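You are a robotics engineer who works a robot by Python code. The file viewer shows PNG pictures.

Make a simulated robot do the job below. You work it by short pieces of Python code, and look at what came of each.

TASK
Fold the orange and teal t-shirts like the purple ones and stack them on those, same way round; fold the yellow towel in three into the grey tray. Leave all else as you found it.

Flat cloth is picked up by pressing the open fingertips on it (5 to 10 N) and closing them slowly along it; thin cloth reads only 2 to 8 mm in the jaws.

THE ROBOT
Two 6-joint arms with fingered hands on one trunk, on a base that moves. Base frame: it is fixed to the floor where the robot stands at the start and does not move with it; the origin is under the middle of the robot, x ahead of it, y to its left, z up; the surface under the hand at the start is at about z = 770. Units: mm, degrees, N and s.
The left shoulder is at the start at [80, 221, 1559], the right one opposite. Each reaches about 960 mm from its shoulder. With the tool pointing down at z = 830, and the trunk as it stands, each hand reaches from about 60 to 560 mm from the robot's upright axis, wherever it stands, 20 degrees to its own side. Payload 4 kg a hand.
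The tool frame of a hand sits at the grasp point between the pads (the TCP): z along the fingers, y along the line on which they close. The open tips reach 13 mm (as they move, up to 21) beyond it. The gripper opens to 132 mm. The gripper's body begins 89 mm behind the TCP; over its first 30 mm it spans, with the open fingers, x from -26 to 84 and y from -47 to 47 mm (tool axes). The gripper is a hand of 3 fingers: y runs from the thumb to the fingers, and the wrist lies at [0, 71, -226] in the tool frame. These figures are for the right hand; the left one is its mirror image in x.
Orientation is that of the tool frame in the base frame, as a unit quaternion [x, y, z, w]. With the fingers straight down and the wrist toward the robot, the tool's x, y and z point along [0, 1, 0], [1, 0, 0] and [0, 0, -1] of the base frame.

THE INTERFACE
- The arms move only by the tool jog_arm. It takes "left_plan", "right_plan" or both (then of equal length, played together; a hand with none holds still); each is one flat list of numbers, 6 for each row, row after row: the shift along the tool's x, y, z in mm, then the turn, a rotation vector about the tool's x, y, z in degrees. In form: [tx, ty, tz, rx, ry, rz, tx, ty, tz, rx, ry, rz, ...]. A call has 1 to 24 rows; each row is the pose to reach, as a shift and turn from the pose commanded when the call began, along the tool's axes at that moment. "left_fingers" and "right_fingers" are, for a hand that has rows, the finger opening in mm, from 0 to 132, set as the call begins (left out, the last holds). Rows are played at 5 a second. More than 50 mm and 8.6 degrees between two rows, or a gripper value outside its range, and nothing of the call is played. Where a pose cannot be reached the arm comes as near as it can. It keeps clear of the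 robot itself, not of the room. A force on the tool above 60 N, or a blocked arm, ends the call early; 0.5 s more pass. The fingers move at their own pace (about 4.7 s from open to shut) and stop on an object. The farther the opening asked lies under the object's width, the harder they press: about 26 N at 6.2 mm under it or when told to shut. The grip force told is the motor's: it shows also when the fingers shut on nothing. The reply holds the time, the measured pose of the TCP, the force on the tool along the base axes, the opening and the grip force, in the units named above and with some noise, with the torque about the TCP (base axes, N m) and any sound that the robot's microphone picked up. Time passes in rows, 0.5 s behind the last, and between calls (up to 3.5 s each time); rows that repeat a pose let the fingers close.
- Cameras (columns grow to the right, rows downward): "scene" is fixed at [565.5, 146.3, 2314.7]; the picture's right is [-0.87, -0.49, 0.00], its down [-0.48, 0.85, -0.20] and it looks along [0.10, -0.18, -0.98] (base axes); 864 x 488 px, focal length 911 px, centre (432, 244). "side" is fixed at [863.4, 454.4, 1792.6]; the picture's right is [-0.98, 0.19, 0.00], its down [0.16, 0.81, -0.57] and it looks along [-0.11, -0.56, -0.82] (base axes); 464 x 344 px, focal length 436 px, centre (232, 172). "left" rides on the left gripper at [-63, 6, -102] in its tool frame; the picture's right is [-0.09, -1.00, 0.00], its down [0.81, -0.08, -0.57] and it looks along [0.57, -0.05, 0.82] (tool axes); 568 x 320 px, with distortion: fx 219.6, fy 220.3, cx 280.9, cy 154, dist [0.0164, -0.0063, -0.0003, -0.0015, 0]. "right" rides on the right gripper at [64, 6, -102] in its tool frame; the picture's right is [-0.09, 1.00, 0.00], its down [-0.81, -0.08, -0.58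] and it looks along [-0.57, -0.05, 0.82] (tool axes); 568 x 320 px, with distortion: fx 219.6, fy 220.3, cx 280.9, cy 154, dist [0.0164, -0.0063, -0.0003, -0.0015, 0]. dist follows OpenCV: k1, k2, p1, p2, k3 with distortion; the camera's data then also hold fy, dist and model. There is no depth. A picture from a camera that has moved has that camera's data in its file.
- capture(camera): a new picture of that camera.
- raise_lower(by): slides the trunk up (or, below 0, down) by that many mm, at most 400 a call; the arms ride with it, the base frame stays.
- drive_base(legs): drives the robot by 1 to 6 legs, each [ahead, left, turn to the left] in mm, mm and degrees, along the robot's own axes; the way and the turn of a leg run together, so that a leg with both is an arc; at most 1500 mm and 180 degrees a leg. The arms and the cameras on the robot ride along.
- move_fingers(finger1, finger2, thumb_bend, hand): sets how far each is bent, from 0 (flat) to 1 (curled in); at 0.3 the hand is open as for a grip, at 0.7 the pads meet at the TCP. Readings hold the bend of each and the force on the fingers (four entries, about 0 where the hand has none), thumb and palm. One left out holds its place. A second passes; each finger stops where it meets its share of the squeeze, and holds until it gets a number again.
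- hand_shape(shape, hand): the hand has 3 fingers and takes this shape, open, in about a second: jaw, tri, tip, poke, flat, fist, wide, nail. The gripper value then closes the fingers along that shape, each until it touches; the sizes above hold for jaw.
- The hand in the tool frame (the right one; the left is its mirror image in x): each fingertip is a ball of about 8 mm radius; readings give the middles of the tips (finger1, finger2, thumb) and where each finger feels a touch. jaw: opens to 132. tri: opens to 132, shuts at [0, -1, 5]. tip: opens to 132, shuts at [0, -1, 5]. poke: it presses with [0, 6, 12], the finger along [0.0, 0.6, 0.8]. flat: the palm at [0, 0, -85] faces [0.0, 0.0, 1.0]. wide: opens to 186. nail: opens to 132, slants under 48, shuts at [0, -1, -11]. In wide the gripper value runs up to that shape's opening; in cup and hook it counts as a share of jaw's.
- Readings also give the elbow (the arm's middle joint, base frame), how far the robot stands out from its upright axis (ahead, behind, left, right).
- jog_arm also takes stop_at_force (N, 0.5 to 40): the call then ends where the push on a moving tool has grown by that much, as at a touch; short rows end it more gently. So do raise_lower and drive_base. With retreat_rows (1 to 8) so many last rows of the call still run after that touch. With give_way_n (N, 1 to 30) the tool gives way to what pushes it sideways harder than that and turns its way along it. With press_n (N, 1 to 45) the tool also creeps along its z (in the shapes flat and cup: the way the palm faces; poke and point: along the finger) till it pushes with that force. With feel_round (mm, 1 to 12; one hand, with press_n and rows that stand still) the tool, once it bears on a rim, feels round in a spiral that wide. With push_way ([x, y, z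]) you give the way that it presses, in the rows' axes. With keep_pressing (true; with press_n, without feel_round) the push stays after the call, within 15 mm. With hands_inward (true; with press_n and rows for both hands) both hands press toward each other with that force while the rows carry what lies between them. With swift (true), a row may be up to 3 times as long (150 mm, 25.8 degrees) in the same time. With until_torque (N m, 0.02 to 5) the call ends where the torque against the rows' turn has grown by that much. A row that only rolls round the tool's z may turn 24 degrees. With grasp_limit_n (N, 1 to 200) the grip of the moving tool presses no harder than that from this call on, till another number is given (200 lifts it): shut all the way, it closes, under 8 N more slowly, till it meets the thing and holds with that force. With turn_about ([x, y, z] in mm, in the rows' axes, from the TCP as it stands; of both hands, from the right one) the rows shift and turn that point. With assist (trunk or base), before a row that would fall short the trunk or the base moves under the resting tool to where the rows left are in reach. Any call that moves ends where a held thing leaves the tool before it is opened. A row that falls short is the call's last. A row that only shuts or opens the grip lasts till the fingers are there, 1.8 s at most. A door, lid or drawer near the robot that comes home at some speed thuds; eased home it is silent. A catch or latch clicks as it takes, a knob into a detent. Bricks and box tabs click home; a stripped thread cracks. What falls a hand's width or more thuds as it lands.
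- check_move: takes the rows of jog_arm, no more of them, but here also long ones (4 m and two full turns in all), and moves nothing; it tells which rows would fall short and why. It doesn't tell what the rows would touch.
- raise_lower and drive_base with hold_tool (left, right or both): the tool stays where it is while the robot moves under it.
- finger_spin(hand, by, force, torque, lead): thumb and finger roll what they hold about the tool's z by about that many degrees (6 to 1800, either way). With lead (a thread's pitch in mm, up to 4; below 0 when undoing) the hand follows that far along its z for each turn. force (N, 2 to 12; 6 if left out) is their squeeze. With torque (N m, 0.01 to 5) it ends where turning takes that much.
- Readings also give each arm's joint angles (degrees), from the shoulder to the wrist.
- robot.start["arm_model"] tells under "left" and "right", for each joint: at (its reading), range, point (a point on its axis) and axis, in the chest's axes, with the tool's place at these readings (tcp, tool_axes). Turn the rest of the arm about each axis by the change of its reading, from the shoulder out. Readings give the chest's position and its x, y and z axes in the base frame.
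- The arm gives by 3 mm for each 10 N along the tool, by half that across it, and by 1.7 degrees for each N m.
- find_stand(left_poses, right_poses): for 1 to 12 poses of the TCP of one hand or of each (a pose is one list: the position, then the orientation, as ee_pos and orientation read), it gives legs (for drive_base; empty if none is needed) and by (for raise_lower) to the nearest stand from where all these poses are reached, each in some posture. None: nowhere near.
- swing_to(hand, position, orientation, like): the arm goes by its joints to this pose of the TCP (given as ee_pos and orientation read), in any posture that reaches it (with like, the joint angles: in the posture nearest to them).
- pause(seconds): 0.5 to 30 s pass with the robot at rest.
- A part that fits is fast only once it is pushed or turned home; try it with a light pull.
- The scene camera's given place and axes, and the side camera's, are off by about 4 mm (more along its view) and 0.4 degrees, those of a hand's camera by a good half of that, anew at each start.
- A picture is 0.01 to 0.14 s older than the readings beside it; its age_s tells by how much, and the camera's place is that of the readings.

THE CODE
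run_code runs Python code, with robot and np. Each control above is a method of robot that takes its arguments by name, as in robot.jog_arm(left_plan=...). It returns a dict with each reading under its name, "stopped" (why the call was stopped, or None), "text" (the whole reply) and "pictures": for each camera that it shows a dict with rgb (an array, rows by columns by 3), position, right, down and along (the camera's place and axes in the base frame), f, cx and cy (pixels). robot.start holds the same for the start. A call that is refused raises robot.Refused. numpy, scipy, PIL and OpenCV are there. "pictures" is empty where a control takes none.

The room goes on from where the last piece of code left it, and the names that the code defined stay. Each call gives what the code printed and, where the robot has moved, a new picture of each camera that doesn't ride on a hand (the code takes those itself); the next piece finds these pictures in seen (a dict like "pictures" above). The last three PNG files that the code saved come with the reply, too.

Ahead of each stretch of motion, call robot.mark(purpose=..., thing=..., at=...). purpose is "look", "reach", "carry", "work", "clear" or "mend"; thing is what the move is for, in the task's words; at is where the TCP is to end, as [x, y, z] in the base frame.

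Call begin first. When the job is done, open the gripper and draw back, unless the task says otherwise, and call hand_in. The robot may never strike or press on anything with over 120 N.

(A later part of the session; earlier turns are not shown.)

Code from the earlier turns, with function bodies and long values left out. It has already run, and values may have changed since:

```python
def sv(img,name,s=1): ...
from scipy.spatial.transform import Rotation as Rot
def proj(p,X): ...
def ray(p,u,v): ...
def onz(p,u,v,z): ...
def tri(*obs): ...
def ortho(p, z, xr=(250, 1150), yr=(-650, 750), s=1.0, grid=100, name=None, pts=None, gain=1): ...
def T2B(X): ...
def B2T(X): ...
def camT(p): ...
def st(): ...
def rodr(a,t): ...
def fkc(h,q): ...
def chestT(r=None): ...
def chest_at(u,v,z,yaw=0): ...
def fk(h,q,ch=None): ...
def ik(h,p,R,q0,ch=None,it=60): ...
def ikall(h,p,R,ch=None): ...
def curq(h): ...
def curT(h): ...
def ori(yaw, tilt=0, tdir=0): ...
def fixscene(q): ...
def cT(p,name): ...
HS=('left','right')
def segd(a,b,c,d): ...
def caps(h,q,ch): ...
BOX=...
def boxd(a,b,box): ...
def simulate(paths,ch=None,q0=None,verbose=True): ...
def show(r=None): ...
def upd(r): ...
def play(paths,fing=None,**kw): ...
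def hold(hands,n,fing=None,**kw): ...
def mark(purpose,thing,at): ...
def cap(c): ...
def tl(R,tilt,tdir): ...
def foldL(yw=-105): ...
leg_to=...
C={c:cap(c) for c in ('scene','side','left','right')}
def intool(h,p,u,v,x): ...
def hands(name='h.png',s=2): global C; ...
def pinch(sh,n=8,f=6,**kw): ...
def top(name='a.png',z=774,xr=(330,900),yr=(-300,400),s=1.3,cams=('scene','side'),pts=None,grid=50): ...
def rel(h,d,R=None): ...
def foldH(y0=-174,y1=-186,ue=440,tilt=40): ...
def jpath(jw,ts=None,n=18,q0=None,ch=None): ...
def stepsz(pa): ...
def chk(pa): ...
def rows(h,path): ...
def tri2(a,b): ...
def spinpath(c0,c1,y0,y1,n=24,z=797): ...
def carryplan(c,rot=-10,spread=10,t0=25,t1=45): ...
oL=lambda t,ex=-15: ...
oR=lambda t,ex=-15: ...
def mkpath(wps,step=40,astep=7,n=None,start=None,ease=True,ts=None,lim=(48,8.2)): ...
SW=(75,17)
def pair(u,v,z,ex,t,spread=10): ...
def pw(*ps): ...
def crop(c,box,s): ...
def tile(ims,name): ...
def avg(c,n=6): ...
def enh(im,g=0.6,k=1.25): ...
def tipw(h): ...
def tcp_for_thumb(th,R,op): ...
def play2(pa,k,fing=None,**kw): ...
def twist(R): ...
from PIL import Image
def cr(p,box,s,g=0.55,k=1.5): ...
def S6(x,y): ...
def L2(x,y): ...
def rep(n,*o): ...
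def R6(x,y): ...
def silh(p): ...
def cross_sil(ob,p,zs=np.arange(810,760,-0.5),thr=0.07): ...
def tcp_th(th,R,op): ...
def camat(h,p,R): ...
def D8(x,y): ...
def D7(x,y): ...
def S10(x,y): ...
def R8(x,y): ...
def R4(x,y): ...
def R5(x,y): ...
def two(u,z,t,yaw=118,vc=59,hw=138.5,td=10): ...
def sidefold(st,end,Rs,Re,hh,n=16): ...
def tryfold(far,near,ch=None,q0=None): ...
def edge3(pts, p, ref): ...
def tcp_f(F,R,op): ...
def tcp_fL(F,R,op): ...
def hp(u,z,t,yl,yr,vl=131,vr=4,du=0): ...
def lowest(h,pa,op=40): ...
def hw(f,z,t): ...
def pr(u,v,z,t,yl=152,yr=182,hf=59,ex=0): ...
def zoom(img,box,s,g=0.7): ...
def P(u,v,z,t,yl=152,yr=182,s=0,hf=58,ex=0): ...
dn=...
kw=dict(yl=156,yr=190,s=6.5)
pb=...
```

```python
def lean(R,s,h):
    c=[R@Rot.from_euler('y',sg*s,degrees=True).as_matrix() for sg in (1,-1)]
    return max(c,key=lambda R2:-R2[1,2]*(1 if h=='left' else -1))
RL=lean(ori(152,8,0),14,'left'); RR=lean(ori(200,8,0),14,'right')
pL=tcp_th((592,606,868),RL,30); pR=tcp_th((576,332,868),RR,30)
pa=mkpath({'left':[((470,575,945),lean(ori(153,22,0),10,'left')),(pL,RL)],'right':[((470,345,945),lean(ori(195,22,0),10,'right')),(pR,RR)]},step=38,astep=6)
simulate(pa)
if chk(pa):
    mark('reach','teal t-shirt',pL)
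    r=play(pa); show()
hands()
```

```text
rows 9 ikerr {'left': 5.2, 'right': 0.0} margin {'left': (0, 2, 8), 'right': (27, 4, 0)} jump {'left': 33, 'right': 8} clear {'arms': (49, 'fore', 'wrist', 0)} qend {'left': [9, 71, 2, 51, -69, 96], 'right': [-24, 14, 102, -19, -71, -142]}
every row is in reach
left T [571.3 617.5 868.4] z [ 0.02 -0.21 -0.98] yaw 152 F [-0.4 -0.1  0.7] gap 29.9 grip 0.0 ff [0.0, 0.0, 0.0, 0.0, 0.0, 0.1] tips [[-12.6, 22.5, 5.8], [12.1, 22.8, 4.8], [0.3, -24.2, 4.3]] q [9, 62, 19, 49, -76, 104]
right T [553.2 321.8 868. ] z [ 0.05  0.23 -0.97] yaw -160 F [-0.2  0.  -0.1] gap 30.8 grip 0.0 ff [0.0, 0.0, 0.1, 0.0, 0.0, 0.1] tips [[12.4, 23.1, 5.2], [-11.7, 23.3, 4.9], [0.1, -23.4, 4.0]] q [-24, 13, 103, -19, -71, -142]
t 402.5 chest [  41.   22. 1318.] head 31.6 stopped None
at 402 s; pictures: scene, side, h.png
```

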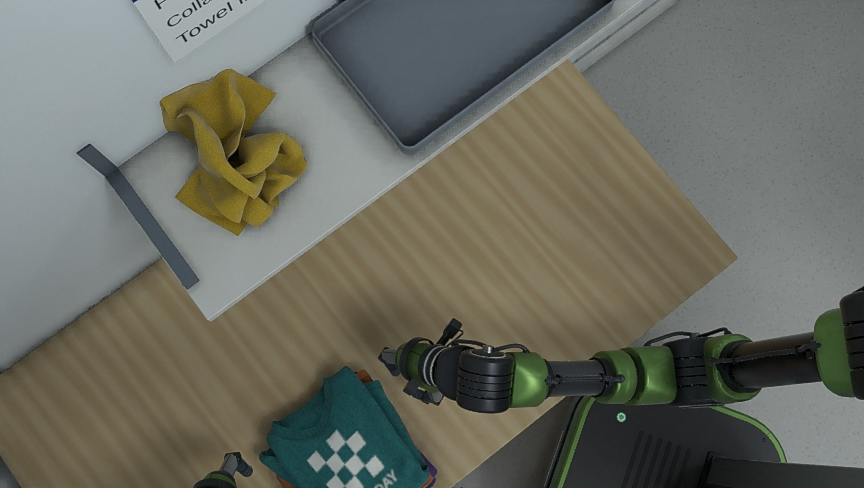

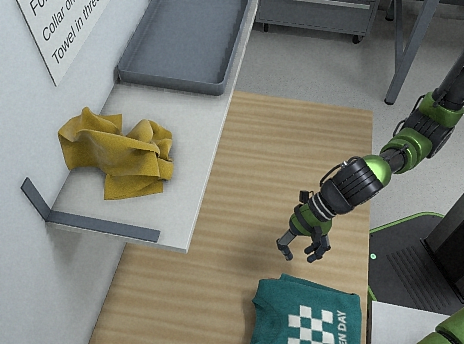

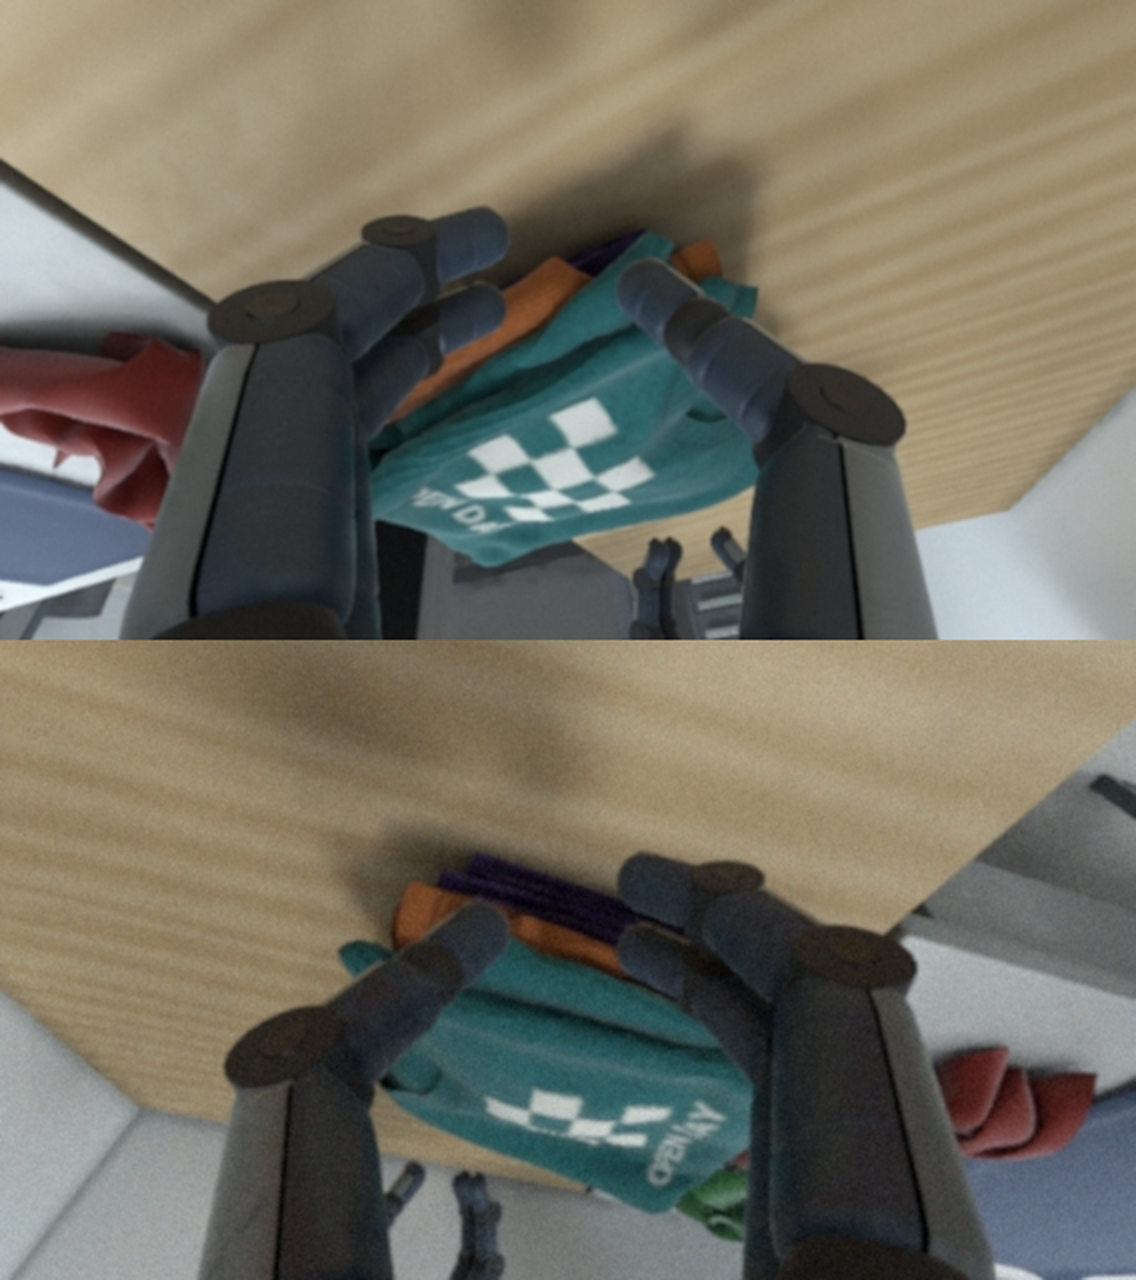

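```python
S=avg('scene',6)
Image.fromarray(np.hstack([zoom(S['rgb'],(240,410,320,488),8),zoom(S['rgb'],(330,350,410,428),8)])).save('z.png')
print(tipw('left'),tipw('right'))
```

```text
[[557.9 637.7 857.9]
 [545.6 616.9 863.2]
 [592.4 604.9 867.1]] [[536.4 303.9 857.5]
 [527.6 325.8 862.5]
 [575.3 330.6 867.1]]
at 402 s; pictures: z.png
```

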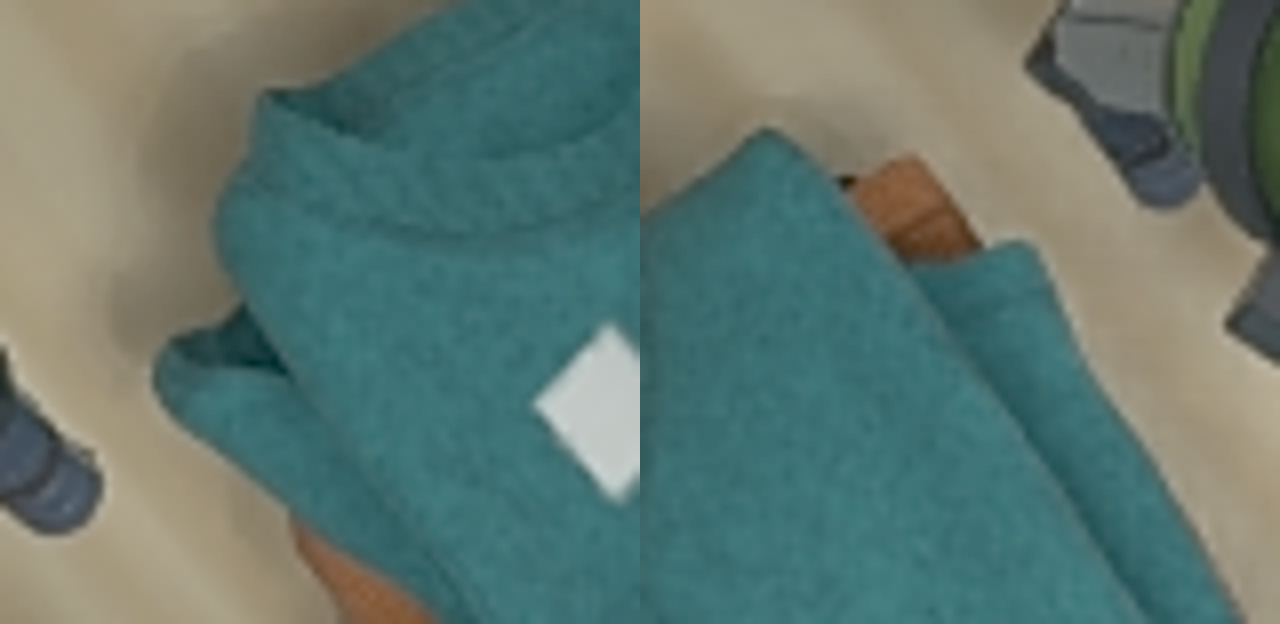

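```python
print('thumbL proj',proj(S,tipw('left')[2]),'seen (246.5,471)','thumbR',proj(S,tipw('right')[2]),'seen (395.5,371.5)')
print('L corner',tri((S,259.5,456.5),(C['left'],324,116.5)))
print('L orange',tri((S,276.5,474),(C['left'],277,129)))
for z in (845,835,825,815):
    print(z,'Redge',onz(C['right'],257,149,z).round(),onz(C['right'],310,165,z).round(),'orange low',onz(C['right'],262,141,z).round(),'scene',onz(S,380,383,z).round(),onz(S,387,398,z).round(),onz(S,400,420,z).round())
```

```text
thumbL proj [245.45504442 472.41666371] seen (246.5,471) thumbR [394.24567955 372.00042609] seen (395.5,371.5)
L corner (array([601.2, 581.4, 819.1]), [1.9, 1.9])
L orange (array([561.9, 578.2, 808.9]), [3.5, 3.5])
845 Redge [565. 358. 845.] [523. 361. 845.] orange low [563. 349. 845.] scene [577. 359. 845.] [551. 364. 845.] [511. 369. 845.]
835 Redge [565. 369. 835.] [519. 372. 835.] orange low [563. 359. 835.] scene [578. 359. 835.] [552. 364. 835.] [511. 369. 835.]
825 Redge [565. 380. 825.] [515. 383. 825.] orange low [562. 369. 825.] scene [578. 359. 825.] [552. 364. 825.] [512. 369. 825.]
815 Redge [565. 391. 815.] [511. 394. 815.] orange low [562. 379. 815.] scene [579. 359. 815.] [553. 364. 815.] [512. 369. 815.]
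at 402 s; pictures: none, as the robot has not moved
```

```python
RL=lean(ori(152,12,0),14,'left'); RR=lean(ori(200,8,0),14,'right')
Lw=[(593,599,834),(594,586,826),(594,573,830),(594,566,836),(594,567,837),(594,584,846),(590,598,885)]
Rw=[(576,337,850),(576,349,846),(576,361,846),(576,368,848),(576,367,848),(576,352,855),(574,338,890)]
pa=mkpath({'left':[(tcp_th(x,RL,30),RL) for x in Lw],'right':[(tcp_th(x,RR,30),RR) for x in Rw]},n=12,ts=[2,1.3,1.5,1.3,1,1.3,2])
simulate(pa)
if chk(pa):
    mark('work','teal t-shirt',tcp_th(Lw[3],RL,30))
    r=play(pa); show()
hands()
top('a.png',z=845,xr=(330,750),yr=(280,660),s=1.8)
```

```text
rows 12 ikerr {'left': 16.2, 'right': 0.3} margin {'left': (11, 2, 3), 'right': (29, 5, 11)} jump {'left': 14, 'right': 3} clear {} qend {'left': [10, 54, 37, 50, -81, 108], 'right': [-25, 16, 103, -19, -74, -143]}
left hand would fall short: row 2 (row 2: the arm is stretched; short by 8.0 mm and 1.0 degrees; another posture of the arm reaches the last pose; with assist the robot looks for a place from which the rows are in reach)
at 402 s; pictures: scene, side, h.png, a.png
```

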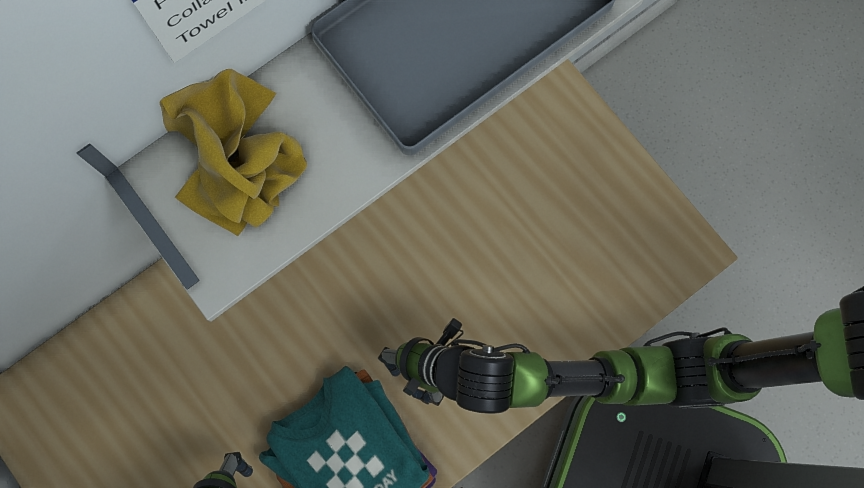

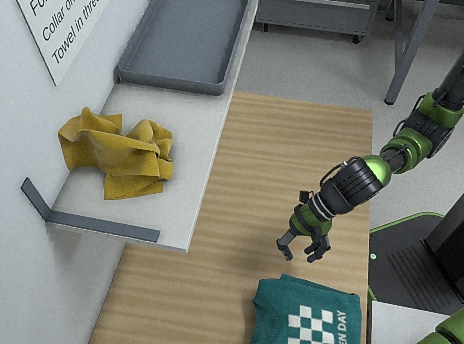

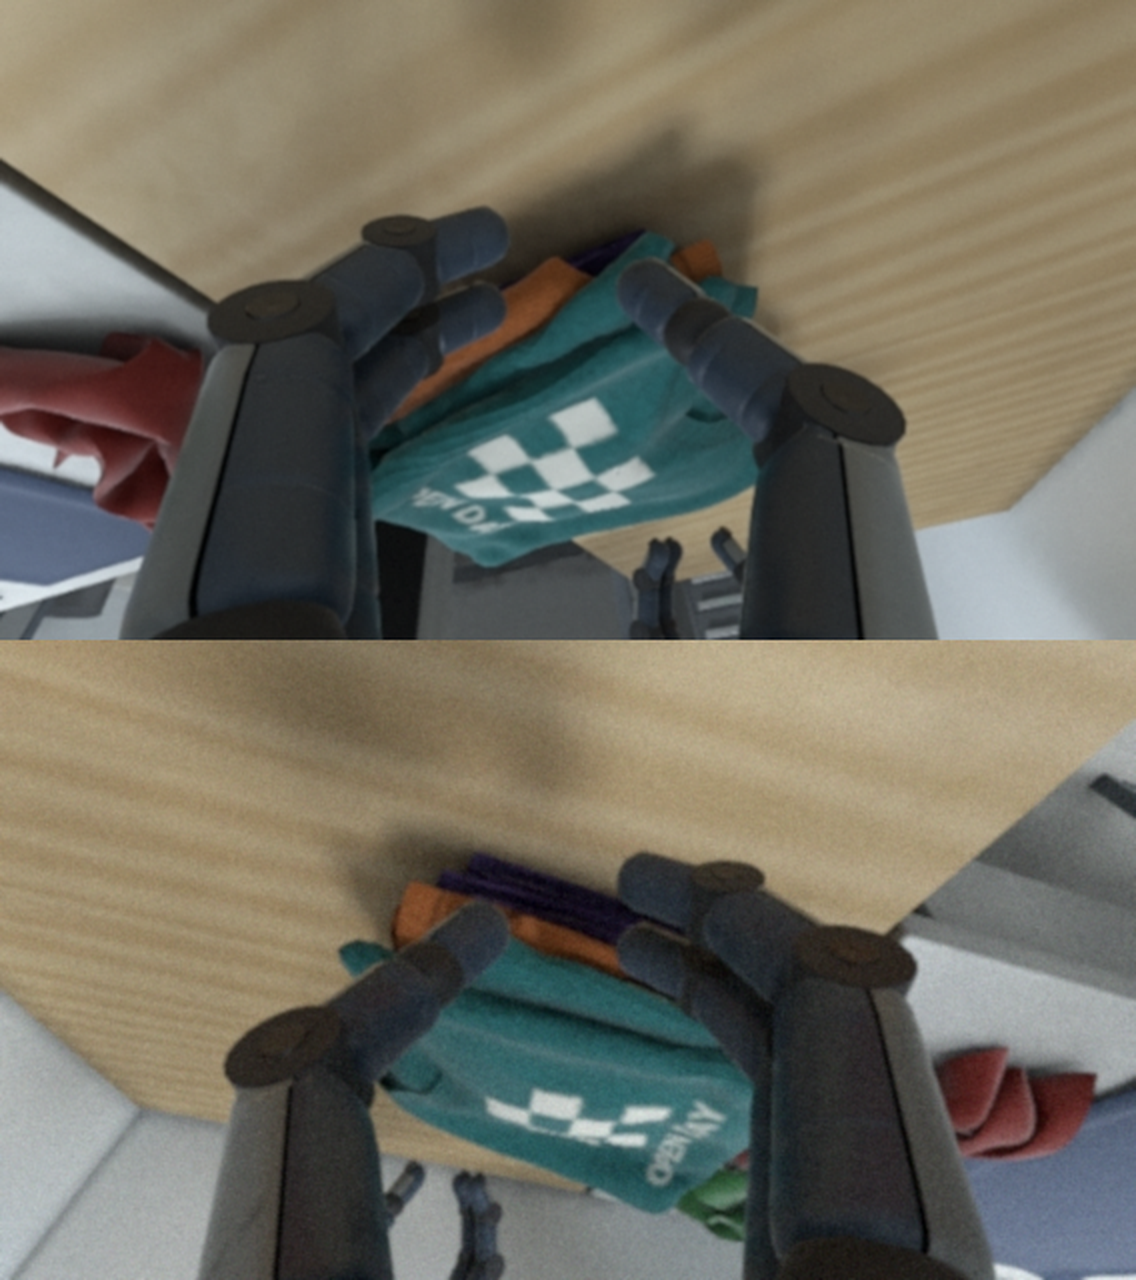

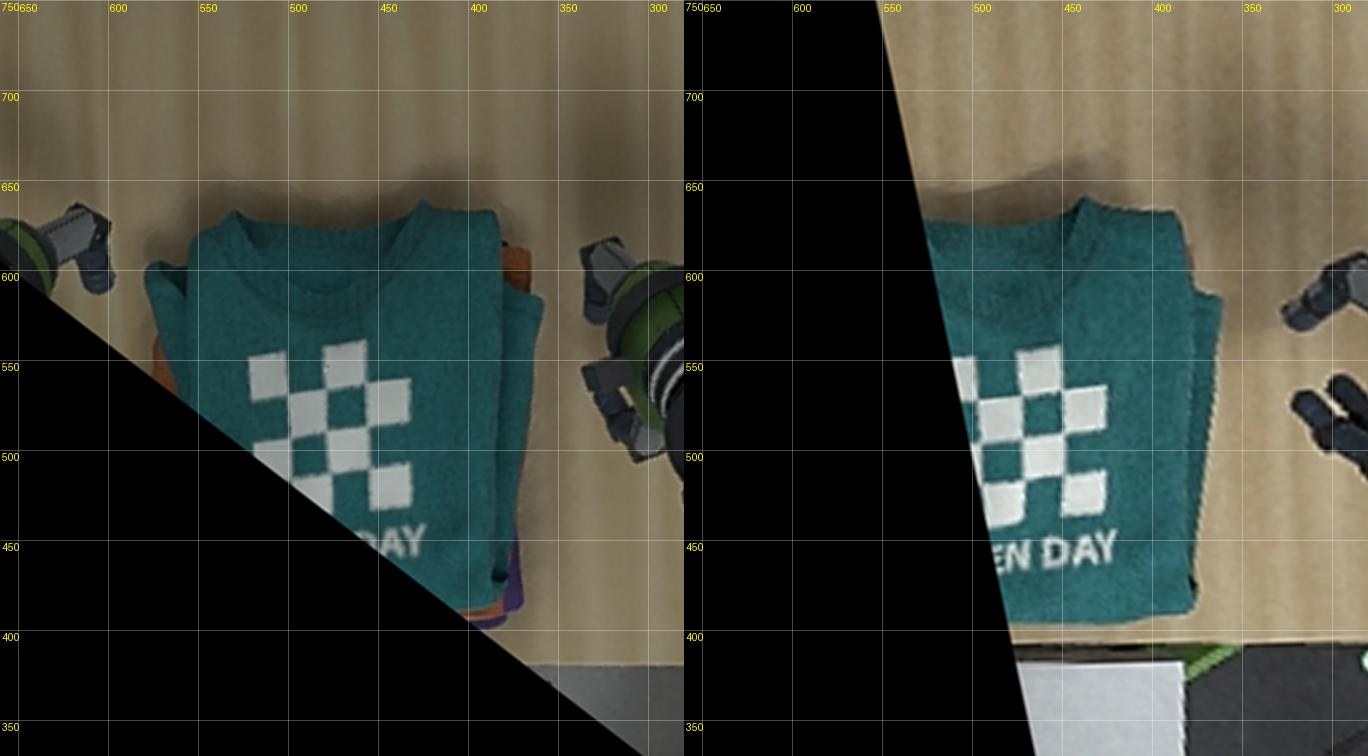

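```python
RL=lean(ori(152,11,0),1,'left')
pa=mkpath({'left':[(tcp_th(x,RL,30),RL) for x in Lw],'right':[(tcp_th(x,RR,30),RR) for x in Rw]},n=12,ts=[2.4,1.3,1.5,1.3,1,1.3,2])
simulate(pa)
if chk(pa):
    mark('work','teal t-shirt',tcp_th(Lw[3],RL,30))
    r=play(pa); show()
    hands()
    top('a.png',z=845,xr=(330,750),yr=(280,660),s=1.8)
```

```text
rows 12 ikerr {'left': 0.3, 'right': 0.2} margin {'left': (22, 2, 0), 'right': (29, 5, 11)} jump {'left': 14, 'right': 3} clear {} qend {'left': [8, 42, 60, 44, -79, 111], 'right': [-25, 16, 103, -19, -74, -143]}
every row is in reach
left T [568.1 608.7 885.9] z [ 0.18 -0.02 -0.98] yaw 152 F [ 0.5 -0.7 -0.3] gap 30.1 grip 0.1 ff [0.1, 0.0, 0.0, 0.0, 0.1, 0.0] tips [[-12.6, 22.5, 5.8], [12.1, 22.8, 4.8], [0.3, -24.2, 4.3]] q [8, 41, 62, 44, -79, 112]
right T [552.3 329.3 891.7] z [ 0.05  0.23 -0.97] yaw -160 F [-0.2  0.3 -0.7] gap 30.8 grip 0.2 ff [0.0, 0.0, 0.1, 0.0, 0.0, 0.1] tips [[12.4, 23.1, 5.2], [-11.7, 23.3, 4.9], [0.1, -23.4, 4.0]] q [-25, 16, 104, -19, -75, -143]
t 405.4 chest [  41.   22. 1318.] head 31.6 stopped None
at 405 s; pictures: scene, side, h.png, a.png
```

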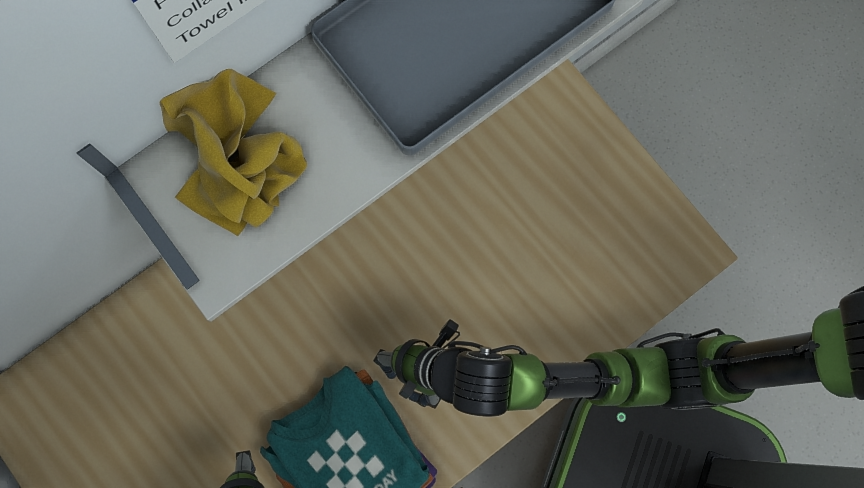

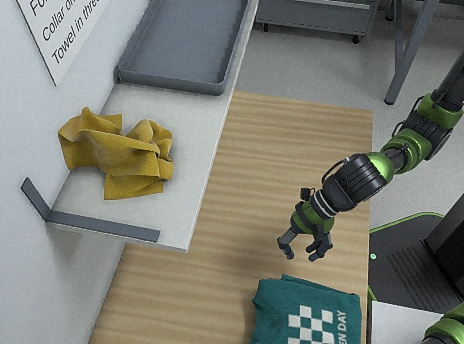

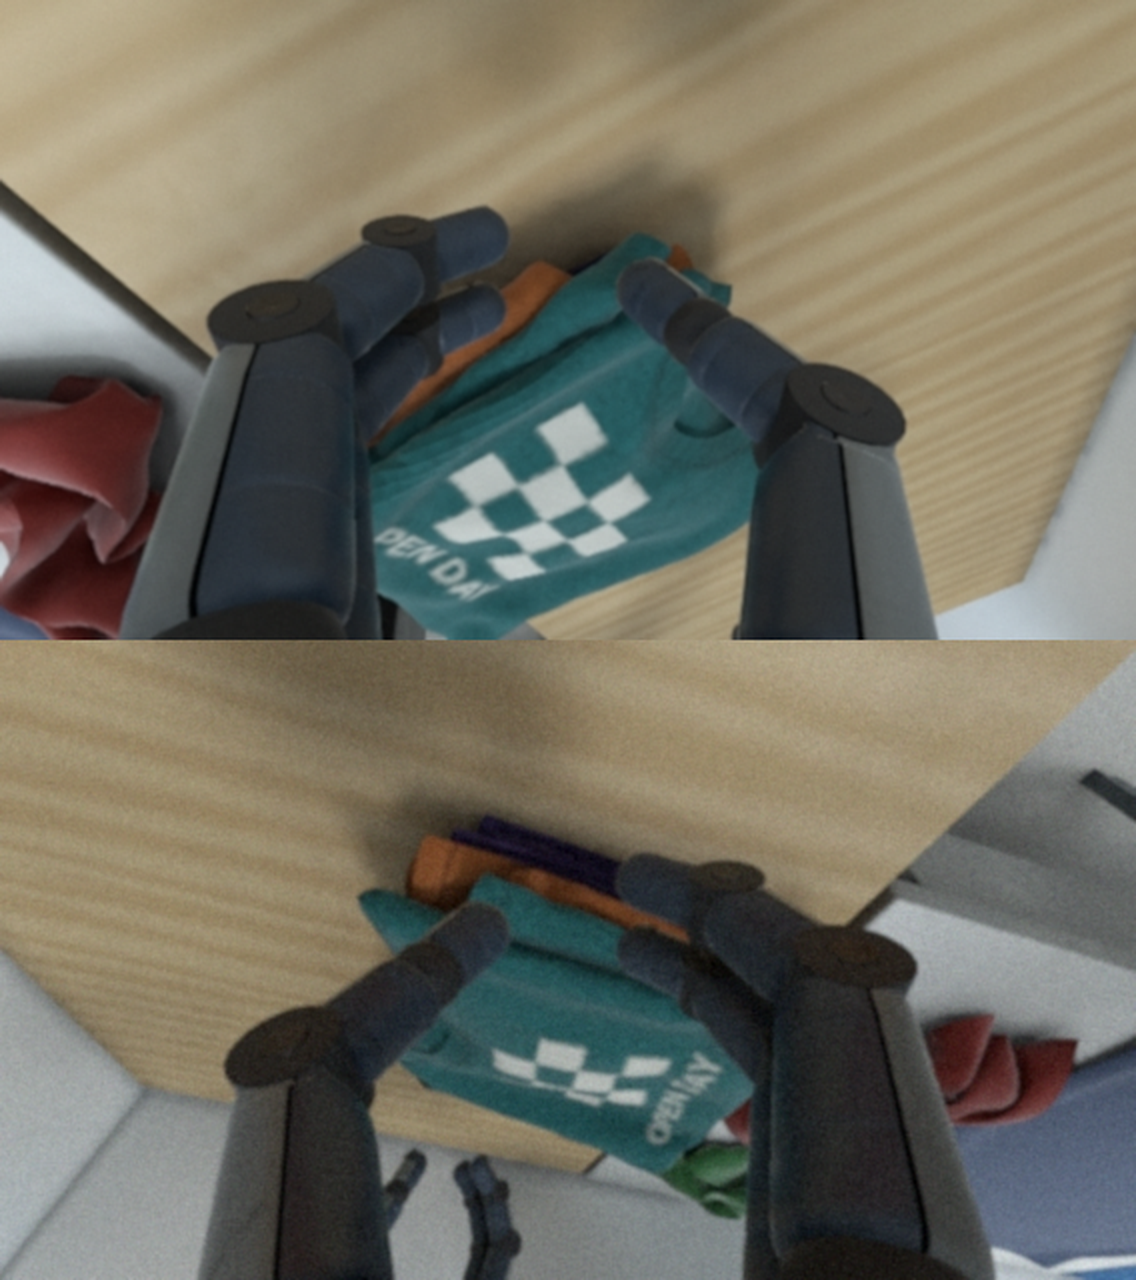

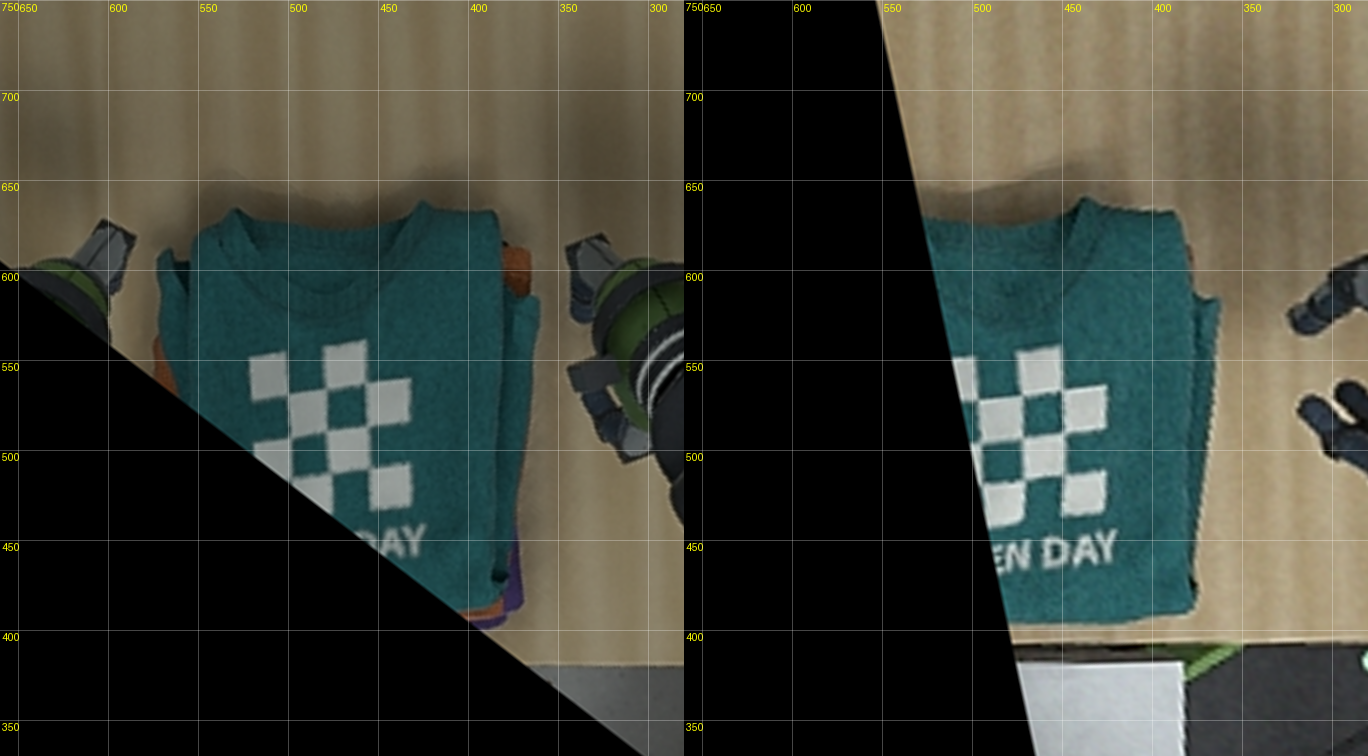

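```python
S=avg('scene',12); D=avg('side',12)
def zoomg(img,box,s,g=0.7,step=10):
    im=Image.fromarray(zoom(img,box,s,g)); from PIL import ImageDraw
    d=ImageDraw.Draw(im)
    for x in range((box[0]//step+1)*step,box[2],step):
        d.line([((x+.5-box[0])*s,0),((x+.5-box[0])*s,8)],fill=(255,0,0)); 
        if x%(2*step)==0:d.text(((x+.5-box[0])*s+2,8),str(x),fill=(255,0,0))
    for y in range((box[1]//step+1)*step,box[3],step):
        d.line([(0,(y+.5-box[1])*s),(8,(y+.5-box[1])*s)],fill=(255,0,0)); 
        if y%(2*step)==0:d.text((10,(y+.5-box[1])*s-4),str(y),fill=(255,0,0))
    return im
zoomg(S['rgb'],(145,55,325,245),6).save('a.png')
zoomg(D['rgb'],(48,95,188,210),8).save('b.png')
```

```text
at 405 s; pictures: a.png, b.png
```

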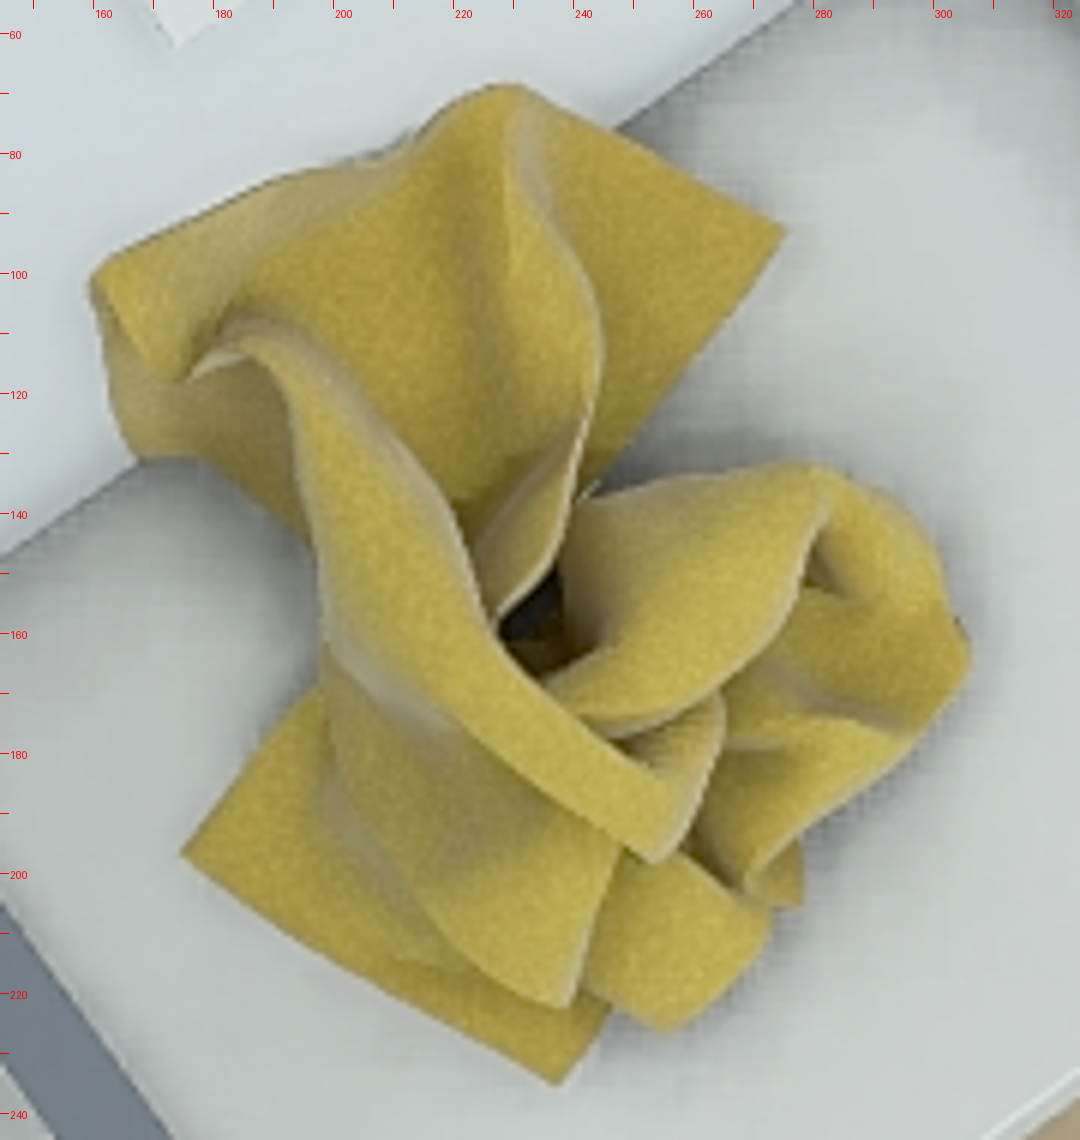

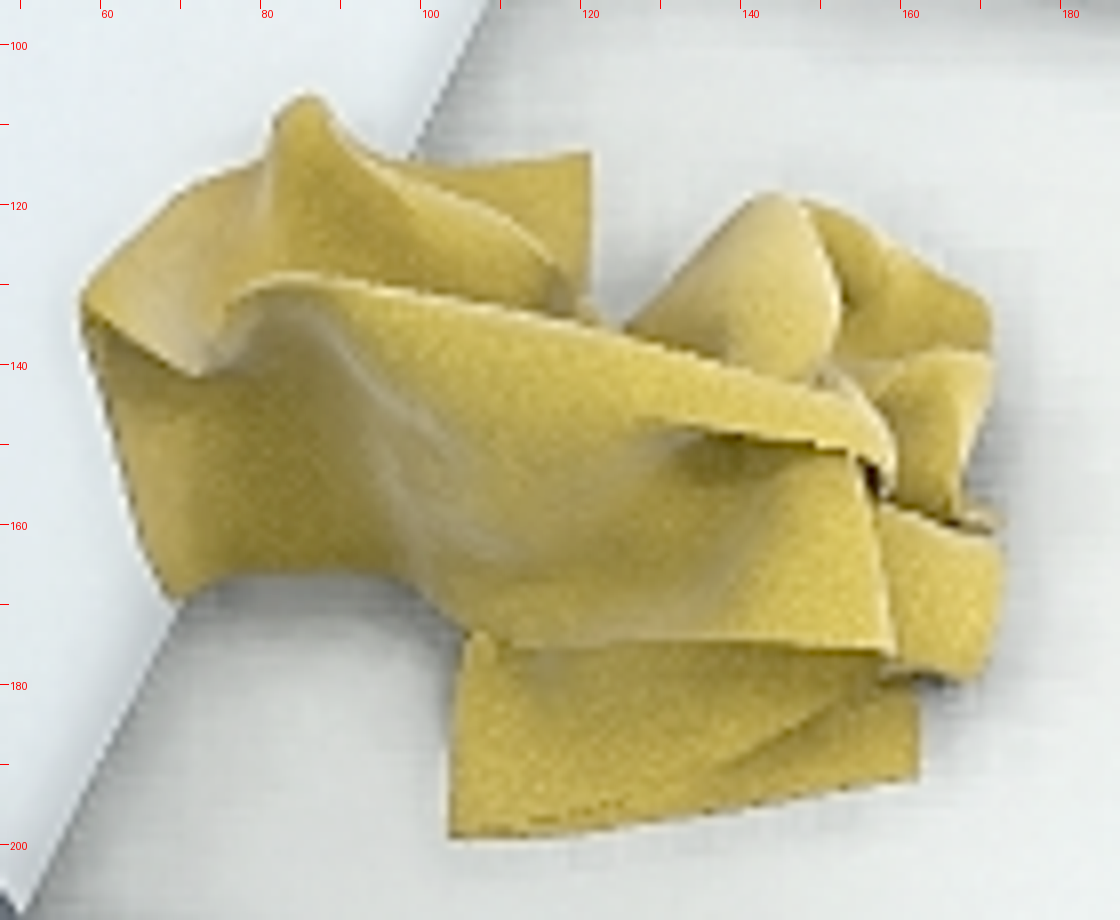

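```python
pts={'C':((275.6,92.3),(121,113.2)),'peak':((229,68.5),(86,106)),'w1':((190,84),(70,118)),'w2':((159.5,100),(57.3,131)),'D':((167,130.5),(69,169.3)),'dip':((174,117.5),(72,141)),
'A':((174.3,196.2),(103.2,198.8)),'B':((237,235),(162,191.5)),'E':((238.5,222),(159,176)),'F':((253.5,198),(158.5,155)),'G':((278,205.5),(171.5,160)),'H':((256,226),(169,179)),'I':((306,163),(171,134)),'Ain':((197,169),(106,174)),'Cin':((243,135),(121,132))}
X={}
for k,(a,b) in pts.items():
    X[k],e=tri((S,*a),(D,*b)); print(k,X[k],e)
L=sum(np.linalg.norm(X[a]-X[b]) for a,b in [('C','peak'),('peak','w1'),('w1','w2'),('w2','D')]); print('edge C-D',L,'AB',np.linalg.norm(X['A']-X['B']))
print('shelf corner',tri((S,211,320),(D,186.5,249)))
```

```text
C [ 945.5  237.7 1165.1] [0.4, 0.4]
peak [ 990.1  271.2 1209.9] [0.6, 0.6]
w1 [ 990.2  323.9 1235.2] [0.1, 0.1]
w2 [ 988.4  366.1 1250.3] [0.2, 0.2]
D [ 988.4  382.9 1166.1] [0.2, 0.2]
dip [ 969.9  365.  1227.8] [0.9, 0.9]
A [ 908.9  426.  1163. ] [0.1, 0.1]
B [ 816.7  391.  1162.1] [0.3, 0.3]
E [ 821.3  378.9 1190.1] [0.2, 0.2]
F [ 831.   345.8 1202.9] [0.1, 0.1]
G [ 817.1  326.1 1165.6] [1.2, 1.2]
H [ 811.6  364.6 1163.2] [0.1, 0.1]
I [ 840.6  262.8 1159.2] [1.8, 1.8]
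Ain [ 919.   381.4 1170.2] [0.3, 0.3]
Cin [ 910.7  308.4 1199.1] [1.7, 1.7]
edge C-D 260.7177694073454 AB 98.6237800938495
shelf corner (array([ 748.8,  481.6, 1153.4]), [0.2, 0.2])
at 405 s; pictures: none, as the robot has not moved
```

```python
def line3(p1,a1,b1,p2,a2,b2):
    n1=np.cross(ray(p1,*a1),ray(p1,*b1));n2=np.cross(ray(p2,*a2),ray(p2,*b2));d=np.cross(n1,n2);return d/np.linalg.norm(d)
print('long edge dir',line3(S,(275.6,92.3),(246.5,131),D,(121,113.2),(121.2,131)).round(2))
print('short edge dir',line3(S,(275.6,92.3),(250,77.5),D,(121,113.2),(101,114.6)).round(2))
def Rc(yaw,lean_,fwd):
    R=ori(yaw,lean_,yaw)   # thumb lower
    c=[R@Rot.from_euler('y',sg*fwd,degrees=True).as_matrix() for sg in (1,-1)]
    return max(c,key=lambda M:M[0,2])
def handpts(h,p,R,op):
    sx=1 if h=='right' else -1
    Pn={'thumb':([0,-op/2-8.7,4.5],8),'f1':([12,op/2+7.5,5],8),'f2':([-12,op/2+7.5,5],8),'tk':([0,-op/2-34,-30],13),'k1':([12,op/2+34,-30],13),'k2':([-12,op/2+34,-30],13),'cam':([sx*66,6,-104],22),'body':([0,0,-105],50),'wrist':([0,71,-226],62)}
    return {k:((p+R@np.array(v,float)).round(),r) for k,(v,r) in Pn.items()}
RG=Rc(97,28,33)
pG=tcp_th((956,268,1165),RG,60)
print(pG.round(),RG[:,2].round(2)); 
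for k,v in handpts('left',pG,RG,60).items(): print(k,v)
for u0,z0,hd in [(125,1560,0),(125,1480,0),(100,1560,0),(125,1560,10)]:
    ch=chest_at(u0,22,z0,hd)
    print((u0,z0,hd),ikall('left',pG,RG,ch))
```

```text
long edge dir [-0.38  0.9   0.21]
short edge dir [-0.92 -0.39 -0.1 ]
[ 950.  300. 1187.] [ 0.49  0.46 -0.74]
thumb (array([ 956.,  268., 1165.]), 8)
f1 (array([ 938.,  337., 1195.]), 8)
f2 (array([ 958.,  333., 1206.]), 8)
tk (array([ 942.,  230., 1179.]), 13)
k1 (array([ 918.,  344., 1233.]), 13)
k2 (array([ 938.,  340., 1245.]), 13)
cam (array([ 955.,  248., 1298.]), 22)
body (array([ 898.,  252., 1264.]), 50)
wrist (array([ 831.,  259., 1387.]), 62)
(125, 1560, 0) [array([  1.43193381,  45.10331717,  61.58547202,  13.1347179 ,
       -80.23391055,  77.49605923])]
(125, 1480, 0) [array([  1.4321775 ,  49.23348058,  67.53307096,  12.94445042,
       -90.05075978,  79.7784526 ])]
(100, 1560, 0) [array([  1.37746043,  50.48446573,  51.39945133,  13.34763951,
       -75.54339483,  76.42544467])]
(125, 1560, 10) [array([ -9.47778312,  54.21015056,  44.19394348,  13.22745704,
       -71.95694478,  76.45158548])]
at 405 s; pictures: none, as the robot has not moved
```

```python
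BOX['towel']=((805,235,1157),(990,430,1215)); BOX['pile']=((398,358,770),(640,578,868))
S1=chest_at(120,22,1540,0)
c0=chestT()
def ride(p,R,a,b):  # pose riding from chest a to chest b
    M=b[1]@a[1].T; return b[0]+M@(np.array(p,float)-a[0]),M@R
RH=Rc(97,22,30); pH=np.array([905,262,1285.])
Rr=ori(-40,25,0); pr_=np.array([560,-150,1200.])
tl_=ride(pH,RH,S1,c0); tr_=ride(pr_,Rr,S1,c0)
print(tl_[0].round(),tr_[0].round())
qL=ikall('left',pH,RH,S1); qR=ikall('right',pr_,Rr,S1); print(qL,qR)
pa=mkpath({'left':[tl_],'right':[tr_]},step=40,astep=10,lim=SW)
qq,_,_,_=simulate(pa)
print(lowest('left',pa,30),lowest('right',pa,30))
# drive sweep
for s in np.linspace(0,1,6):
    ch=chest_at(41+79*s,22,1540,31.6*(1-s))
    pp={h:[fk(h,qq[h],ch)[:2]] for h in HS}
    _,_,_,w=simulate(pp,ch=ch,q0=qq,verbose=False); print(round(s,1),pp['left'][0][0].round(),pp['right'][0][0].round(),w)
chk(pa)
```

```text
[ 582.  639. 1060.] [505. 107. 976.]
[array([  -0.21485386,   47.65949042,   79.15864592,   17.52693167,
       -100.19708575,   88.56781545]), array([  -0.2048711 ,   47.64613437,   79.18023713, -162.46017425,
        100.21654166,  -91.42545229])] []
 rows 17 ikerr {'left': 0.2, 'right': 386.2} margin {'left': (15, 4, 15), 'right': (0, 4, 11)} jump {'left': 2, 'right': 14} clear {('left', 'pile'): (27, 'fing', 0), ('right', 'pile'): (35, 'fing', 0)} qend {'left': [0, 48, 79, 18, -100, 89], 'right': [-6, 35, 114, 97, -115, -172]}
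[872, 881, 893, 904, 916, 928, 939, 951, 962, 972, 983, 993, 1004, 1014, 1025, 1033, 1038] [875, 879, 885, 891, 896, 901, 907, 912, 918, 924, 931, 937, 941, 945, 950, 953, 955]
0.0 [ 584.  638. 1285.] [ 394.  203. 1396.] {}
0.2 [ 664.  574. 1285.] [ 428.  163. 1396.] {}
0.4 [ 737.  504. 1285.] [ 457.  121. 1396.] {}
0.6 [ 802.  428. 1285.] [ 481.   78. 1396.] {}
0.8 [ 858.  347. 1285.] [ 501.   34. 1396.] {}
1.0 [ 905.  262. 1285.] [ 516.   -9. 1396.] {('left', 'wall'): (50, 'cam', 0)}
right hand would fall short: row 4, 5, 6, 7, 8, 9, 10, 11, 12, 13, 14, 15, 16, 17 (row 4: joint 6 at its end (1 is at the shoulder); short by 10.0 mm and 6.0 degrees; the last pose is in reach with the trunk moved by 200.0 mm; with assist the robot looks for a place from which the rows are in reach)
at 405 s; pictures: scene, side
```

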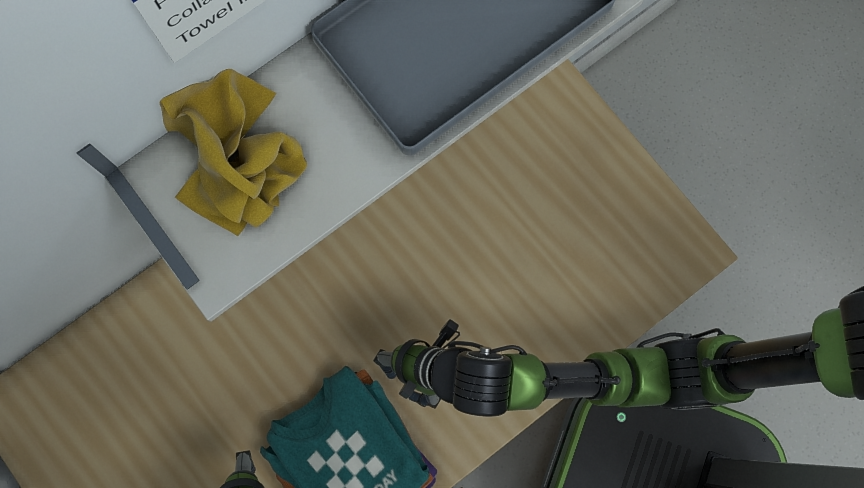

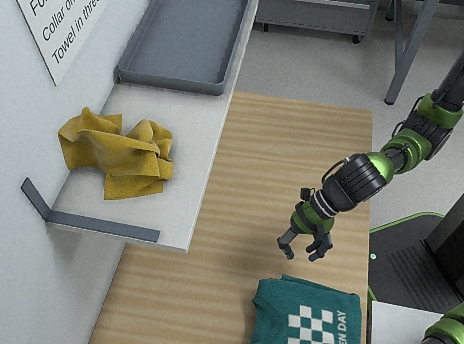

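```python
Rr=ori(195,25,20); pr_=np.array([540,-60,1150.])
tr_=ride(pr_,Rr,S1,c0); print(tr_[0].round(), ikall('right',pr_,Rr,S1))
pa=mkpath({'left':[tl_],'right':[tr_]},step=40,astep=7)
qq,_,_,_=simulate(pa)
for s in np.linspace(0,1,6):
    ch=chest_at(41+79*s,22,1540,31.6*(1-s))
    pp={h:[fk(h,qq[h],ch)[:2]] for h in HS}
    _,_,_,w=simulate(pp,ch=ch,q0=qq,verbose=False); print(round(s,1),pp['left'][0][0].round(),pp['right'][0][0].round(),w)
chk(pa); print(leg_to(120,22,0))
def mint(h,p,yaw,ch,td=0):
    for t in range(-20,91,5):
        s=ikall(h,np.array(p,float),ori(yaw,t,td),ch)
        if s: return t
for u0,z0 in [(120,1540),(40,1570),(-20,1570)]:
    ch=chest_at(u0,22,z0,0)
    print(u0,z0,[(p,[mint('left',p,y,ch) for y in (10,50,90)],mint('right',(p[0],-p[1]+40,p[2]),190,ch)) for p in [(420,155,1280),(520,155,1280),(400,155,1150)]])
```

```text
[441. 173. 926.] [array([ -25.03598464,  -20.80744226,  142.54747294,   -9.172569  ,
        -57.57797696, -168.97886411])]
 rows 9 ikerr {'left': 0.2, 'right': 0.2} margin {'left': (15, 4, 8), 'right': (3, 5, 8)} jump {'left': 4, 'right': 6} clear {('left', 'pile'): (32, 'fing', 0), ('right', 'pile'): (37, 'fing', 0)} qend {'left': [0, 48, 79, 18, -100, 89], 'right': [-25, -21, 143, -9, -58, -169]}
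0.0 [ 584.  638. 1285.] [ 442.  172. 1150.] {}
0.2 [ 664.  574. 1285.] [ 472.  127. 1150.] {}
0.4 [ 737.  504. 1285.] [ 496.   81. 1150.] {}
0.6 [ 802.  428. 1285.] [ 516.   34. 1150.] {}
0.8 [ 858.  347. 1285.] [ 531.  -13. 1150.] {}
1.0 [ 905.  262. 1285.] [ 540.  -60. 1150.] {('left', 'wall'): (50, 'cam', 0)}
every row is in reach
[82.7, -19.8, -31.6]
120 1540 [((420, 155, 1280), [None, None, None], 75), ((520, 155, 1280), [None, None, 90], 75), ((400, 155, 1150), [80, 75, 60], 45)]
40 1570 [((420, 155, 1280), [None, None, 85], 70), ((520, 155, 1280), [80, 55, 25], 50), ((400, 155, 1150), [45, 30, 5], 5)]
-20 1570 [((420, 155, 1280), [None, 90, 80], 60), ((520, 155, 1280), [65, 55, 25], 55), ((400, 155, 1150), [50, 35, 5], 20)]
at 405 s; pictures: scene, side
```

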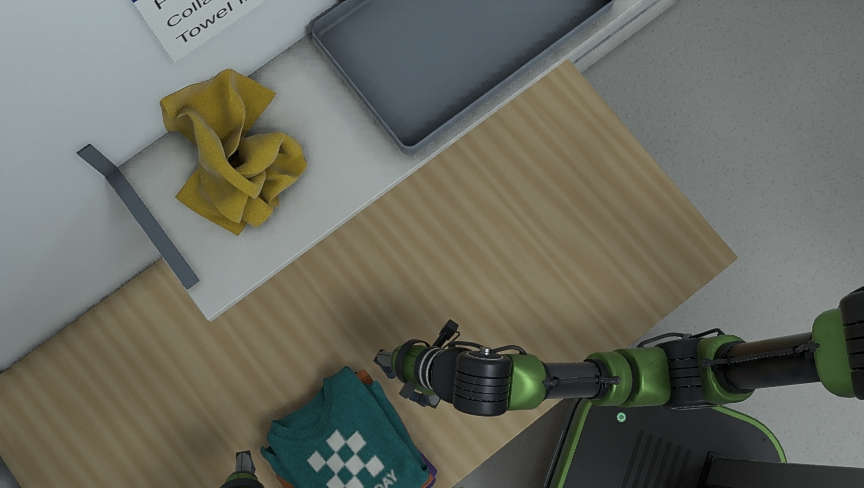

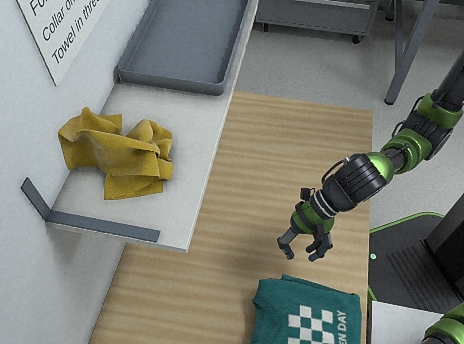

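```python
Rr=ori(212,20,20); pr_=np.array([590,-70,1150.])
tr_=ride(pr_,Rr,S1,c0)
pa=mkpath({'left':[tl_],'right':[tr_]},step=42,astep=7)
qq,_,_,_=simulate(pa)
if chk(pa):
    mark('reach','yellow towel',pH)
    r=play(pa,fing={'left':56})
    if not r['stopped']:
        r=upd(robot.raise_lower(by=float(1540-chestT()[0][2])))
        print(curT('left')[0])
        if not r['stopped'] and curT('left')[0][2]>1270:
            r=upd(robot.drive_base(legs=[leg_to(120,22,0)]))
    show()
hands()
```

```text
rows 9 ikerr {'left': 0.2, 'right': 96.6} margin {'left': (15, 4, 8), 'right': (0, 5, 4)} jump {'left': 4, 'right': 7} clear {('left', 'pile'): (32, 'fing', 0), ('right', 'pile'): (36, 'fing', 0)} qend {'left': [0, 48, 79, 18, -100, 89], 'right': [-14, -8, 136, 14, -70, -172]}
right hand would fall short: row 6, 7, 8, 9 (row 6: joint 6 at its end (1 is at the shoulder); short by 17.0 mm and 5.0 degrees; another posture of the arm reaches the last pose; with assist the robot looks for a place from which the rows are in reach)
at 405 s; pictures: scene, side, h.png
```

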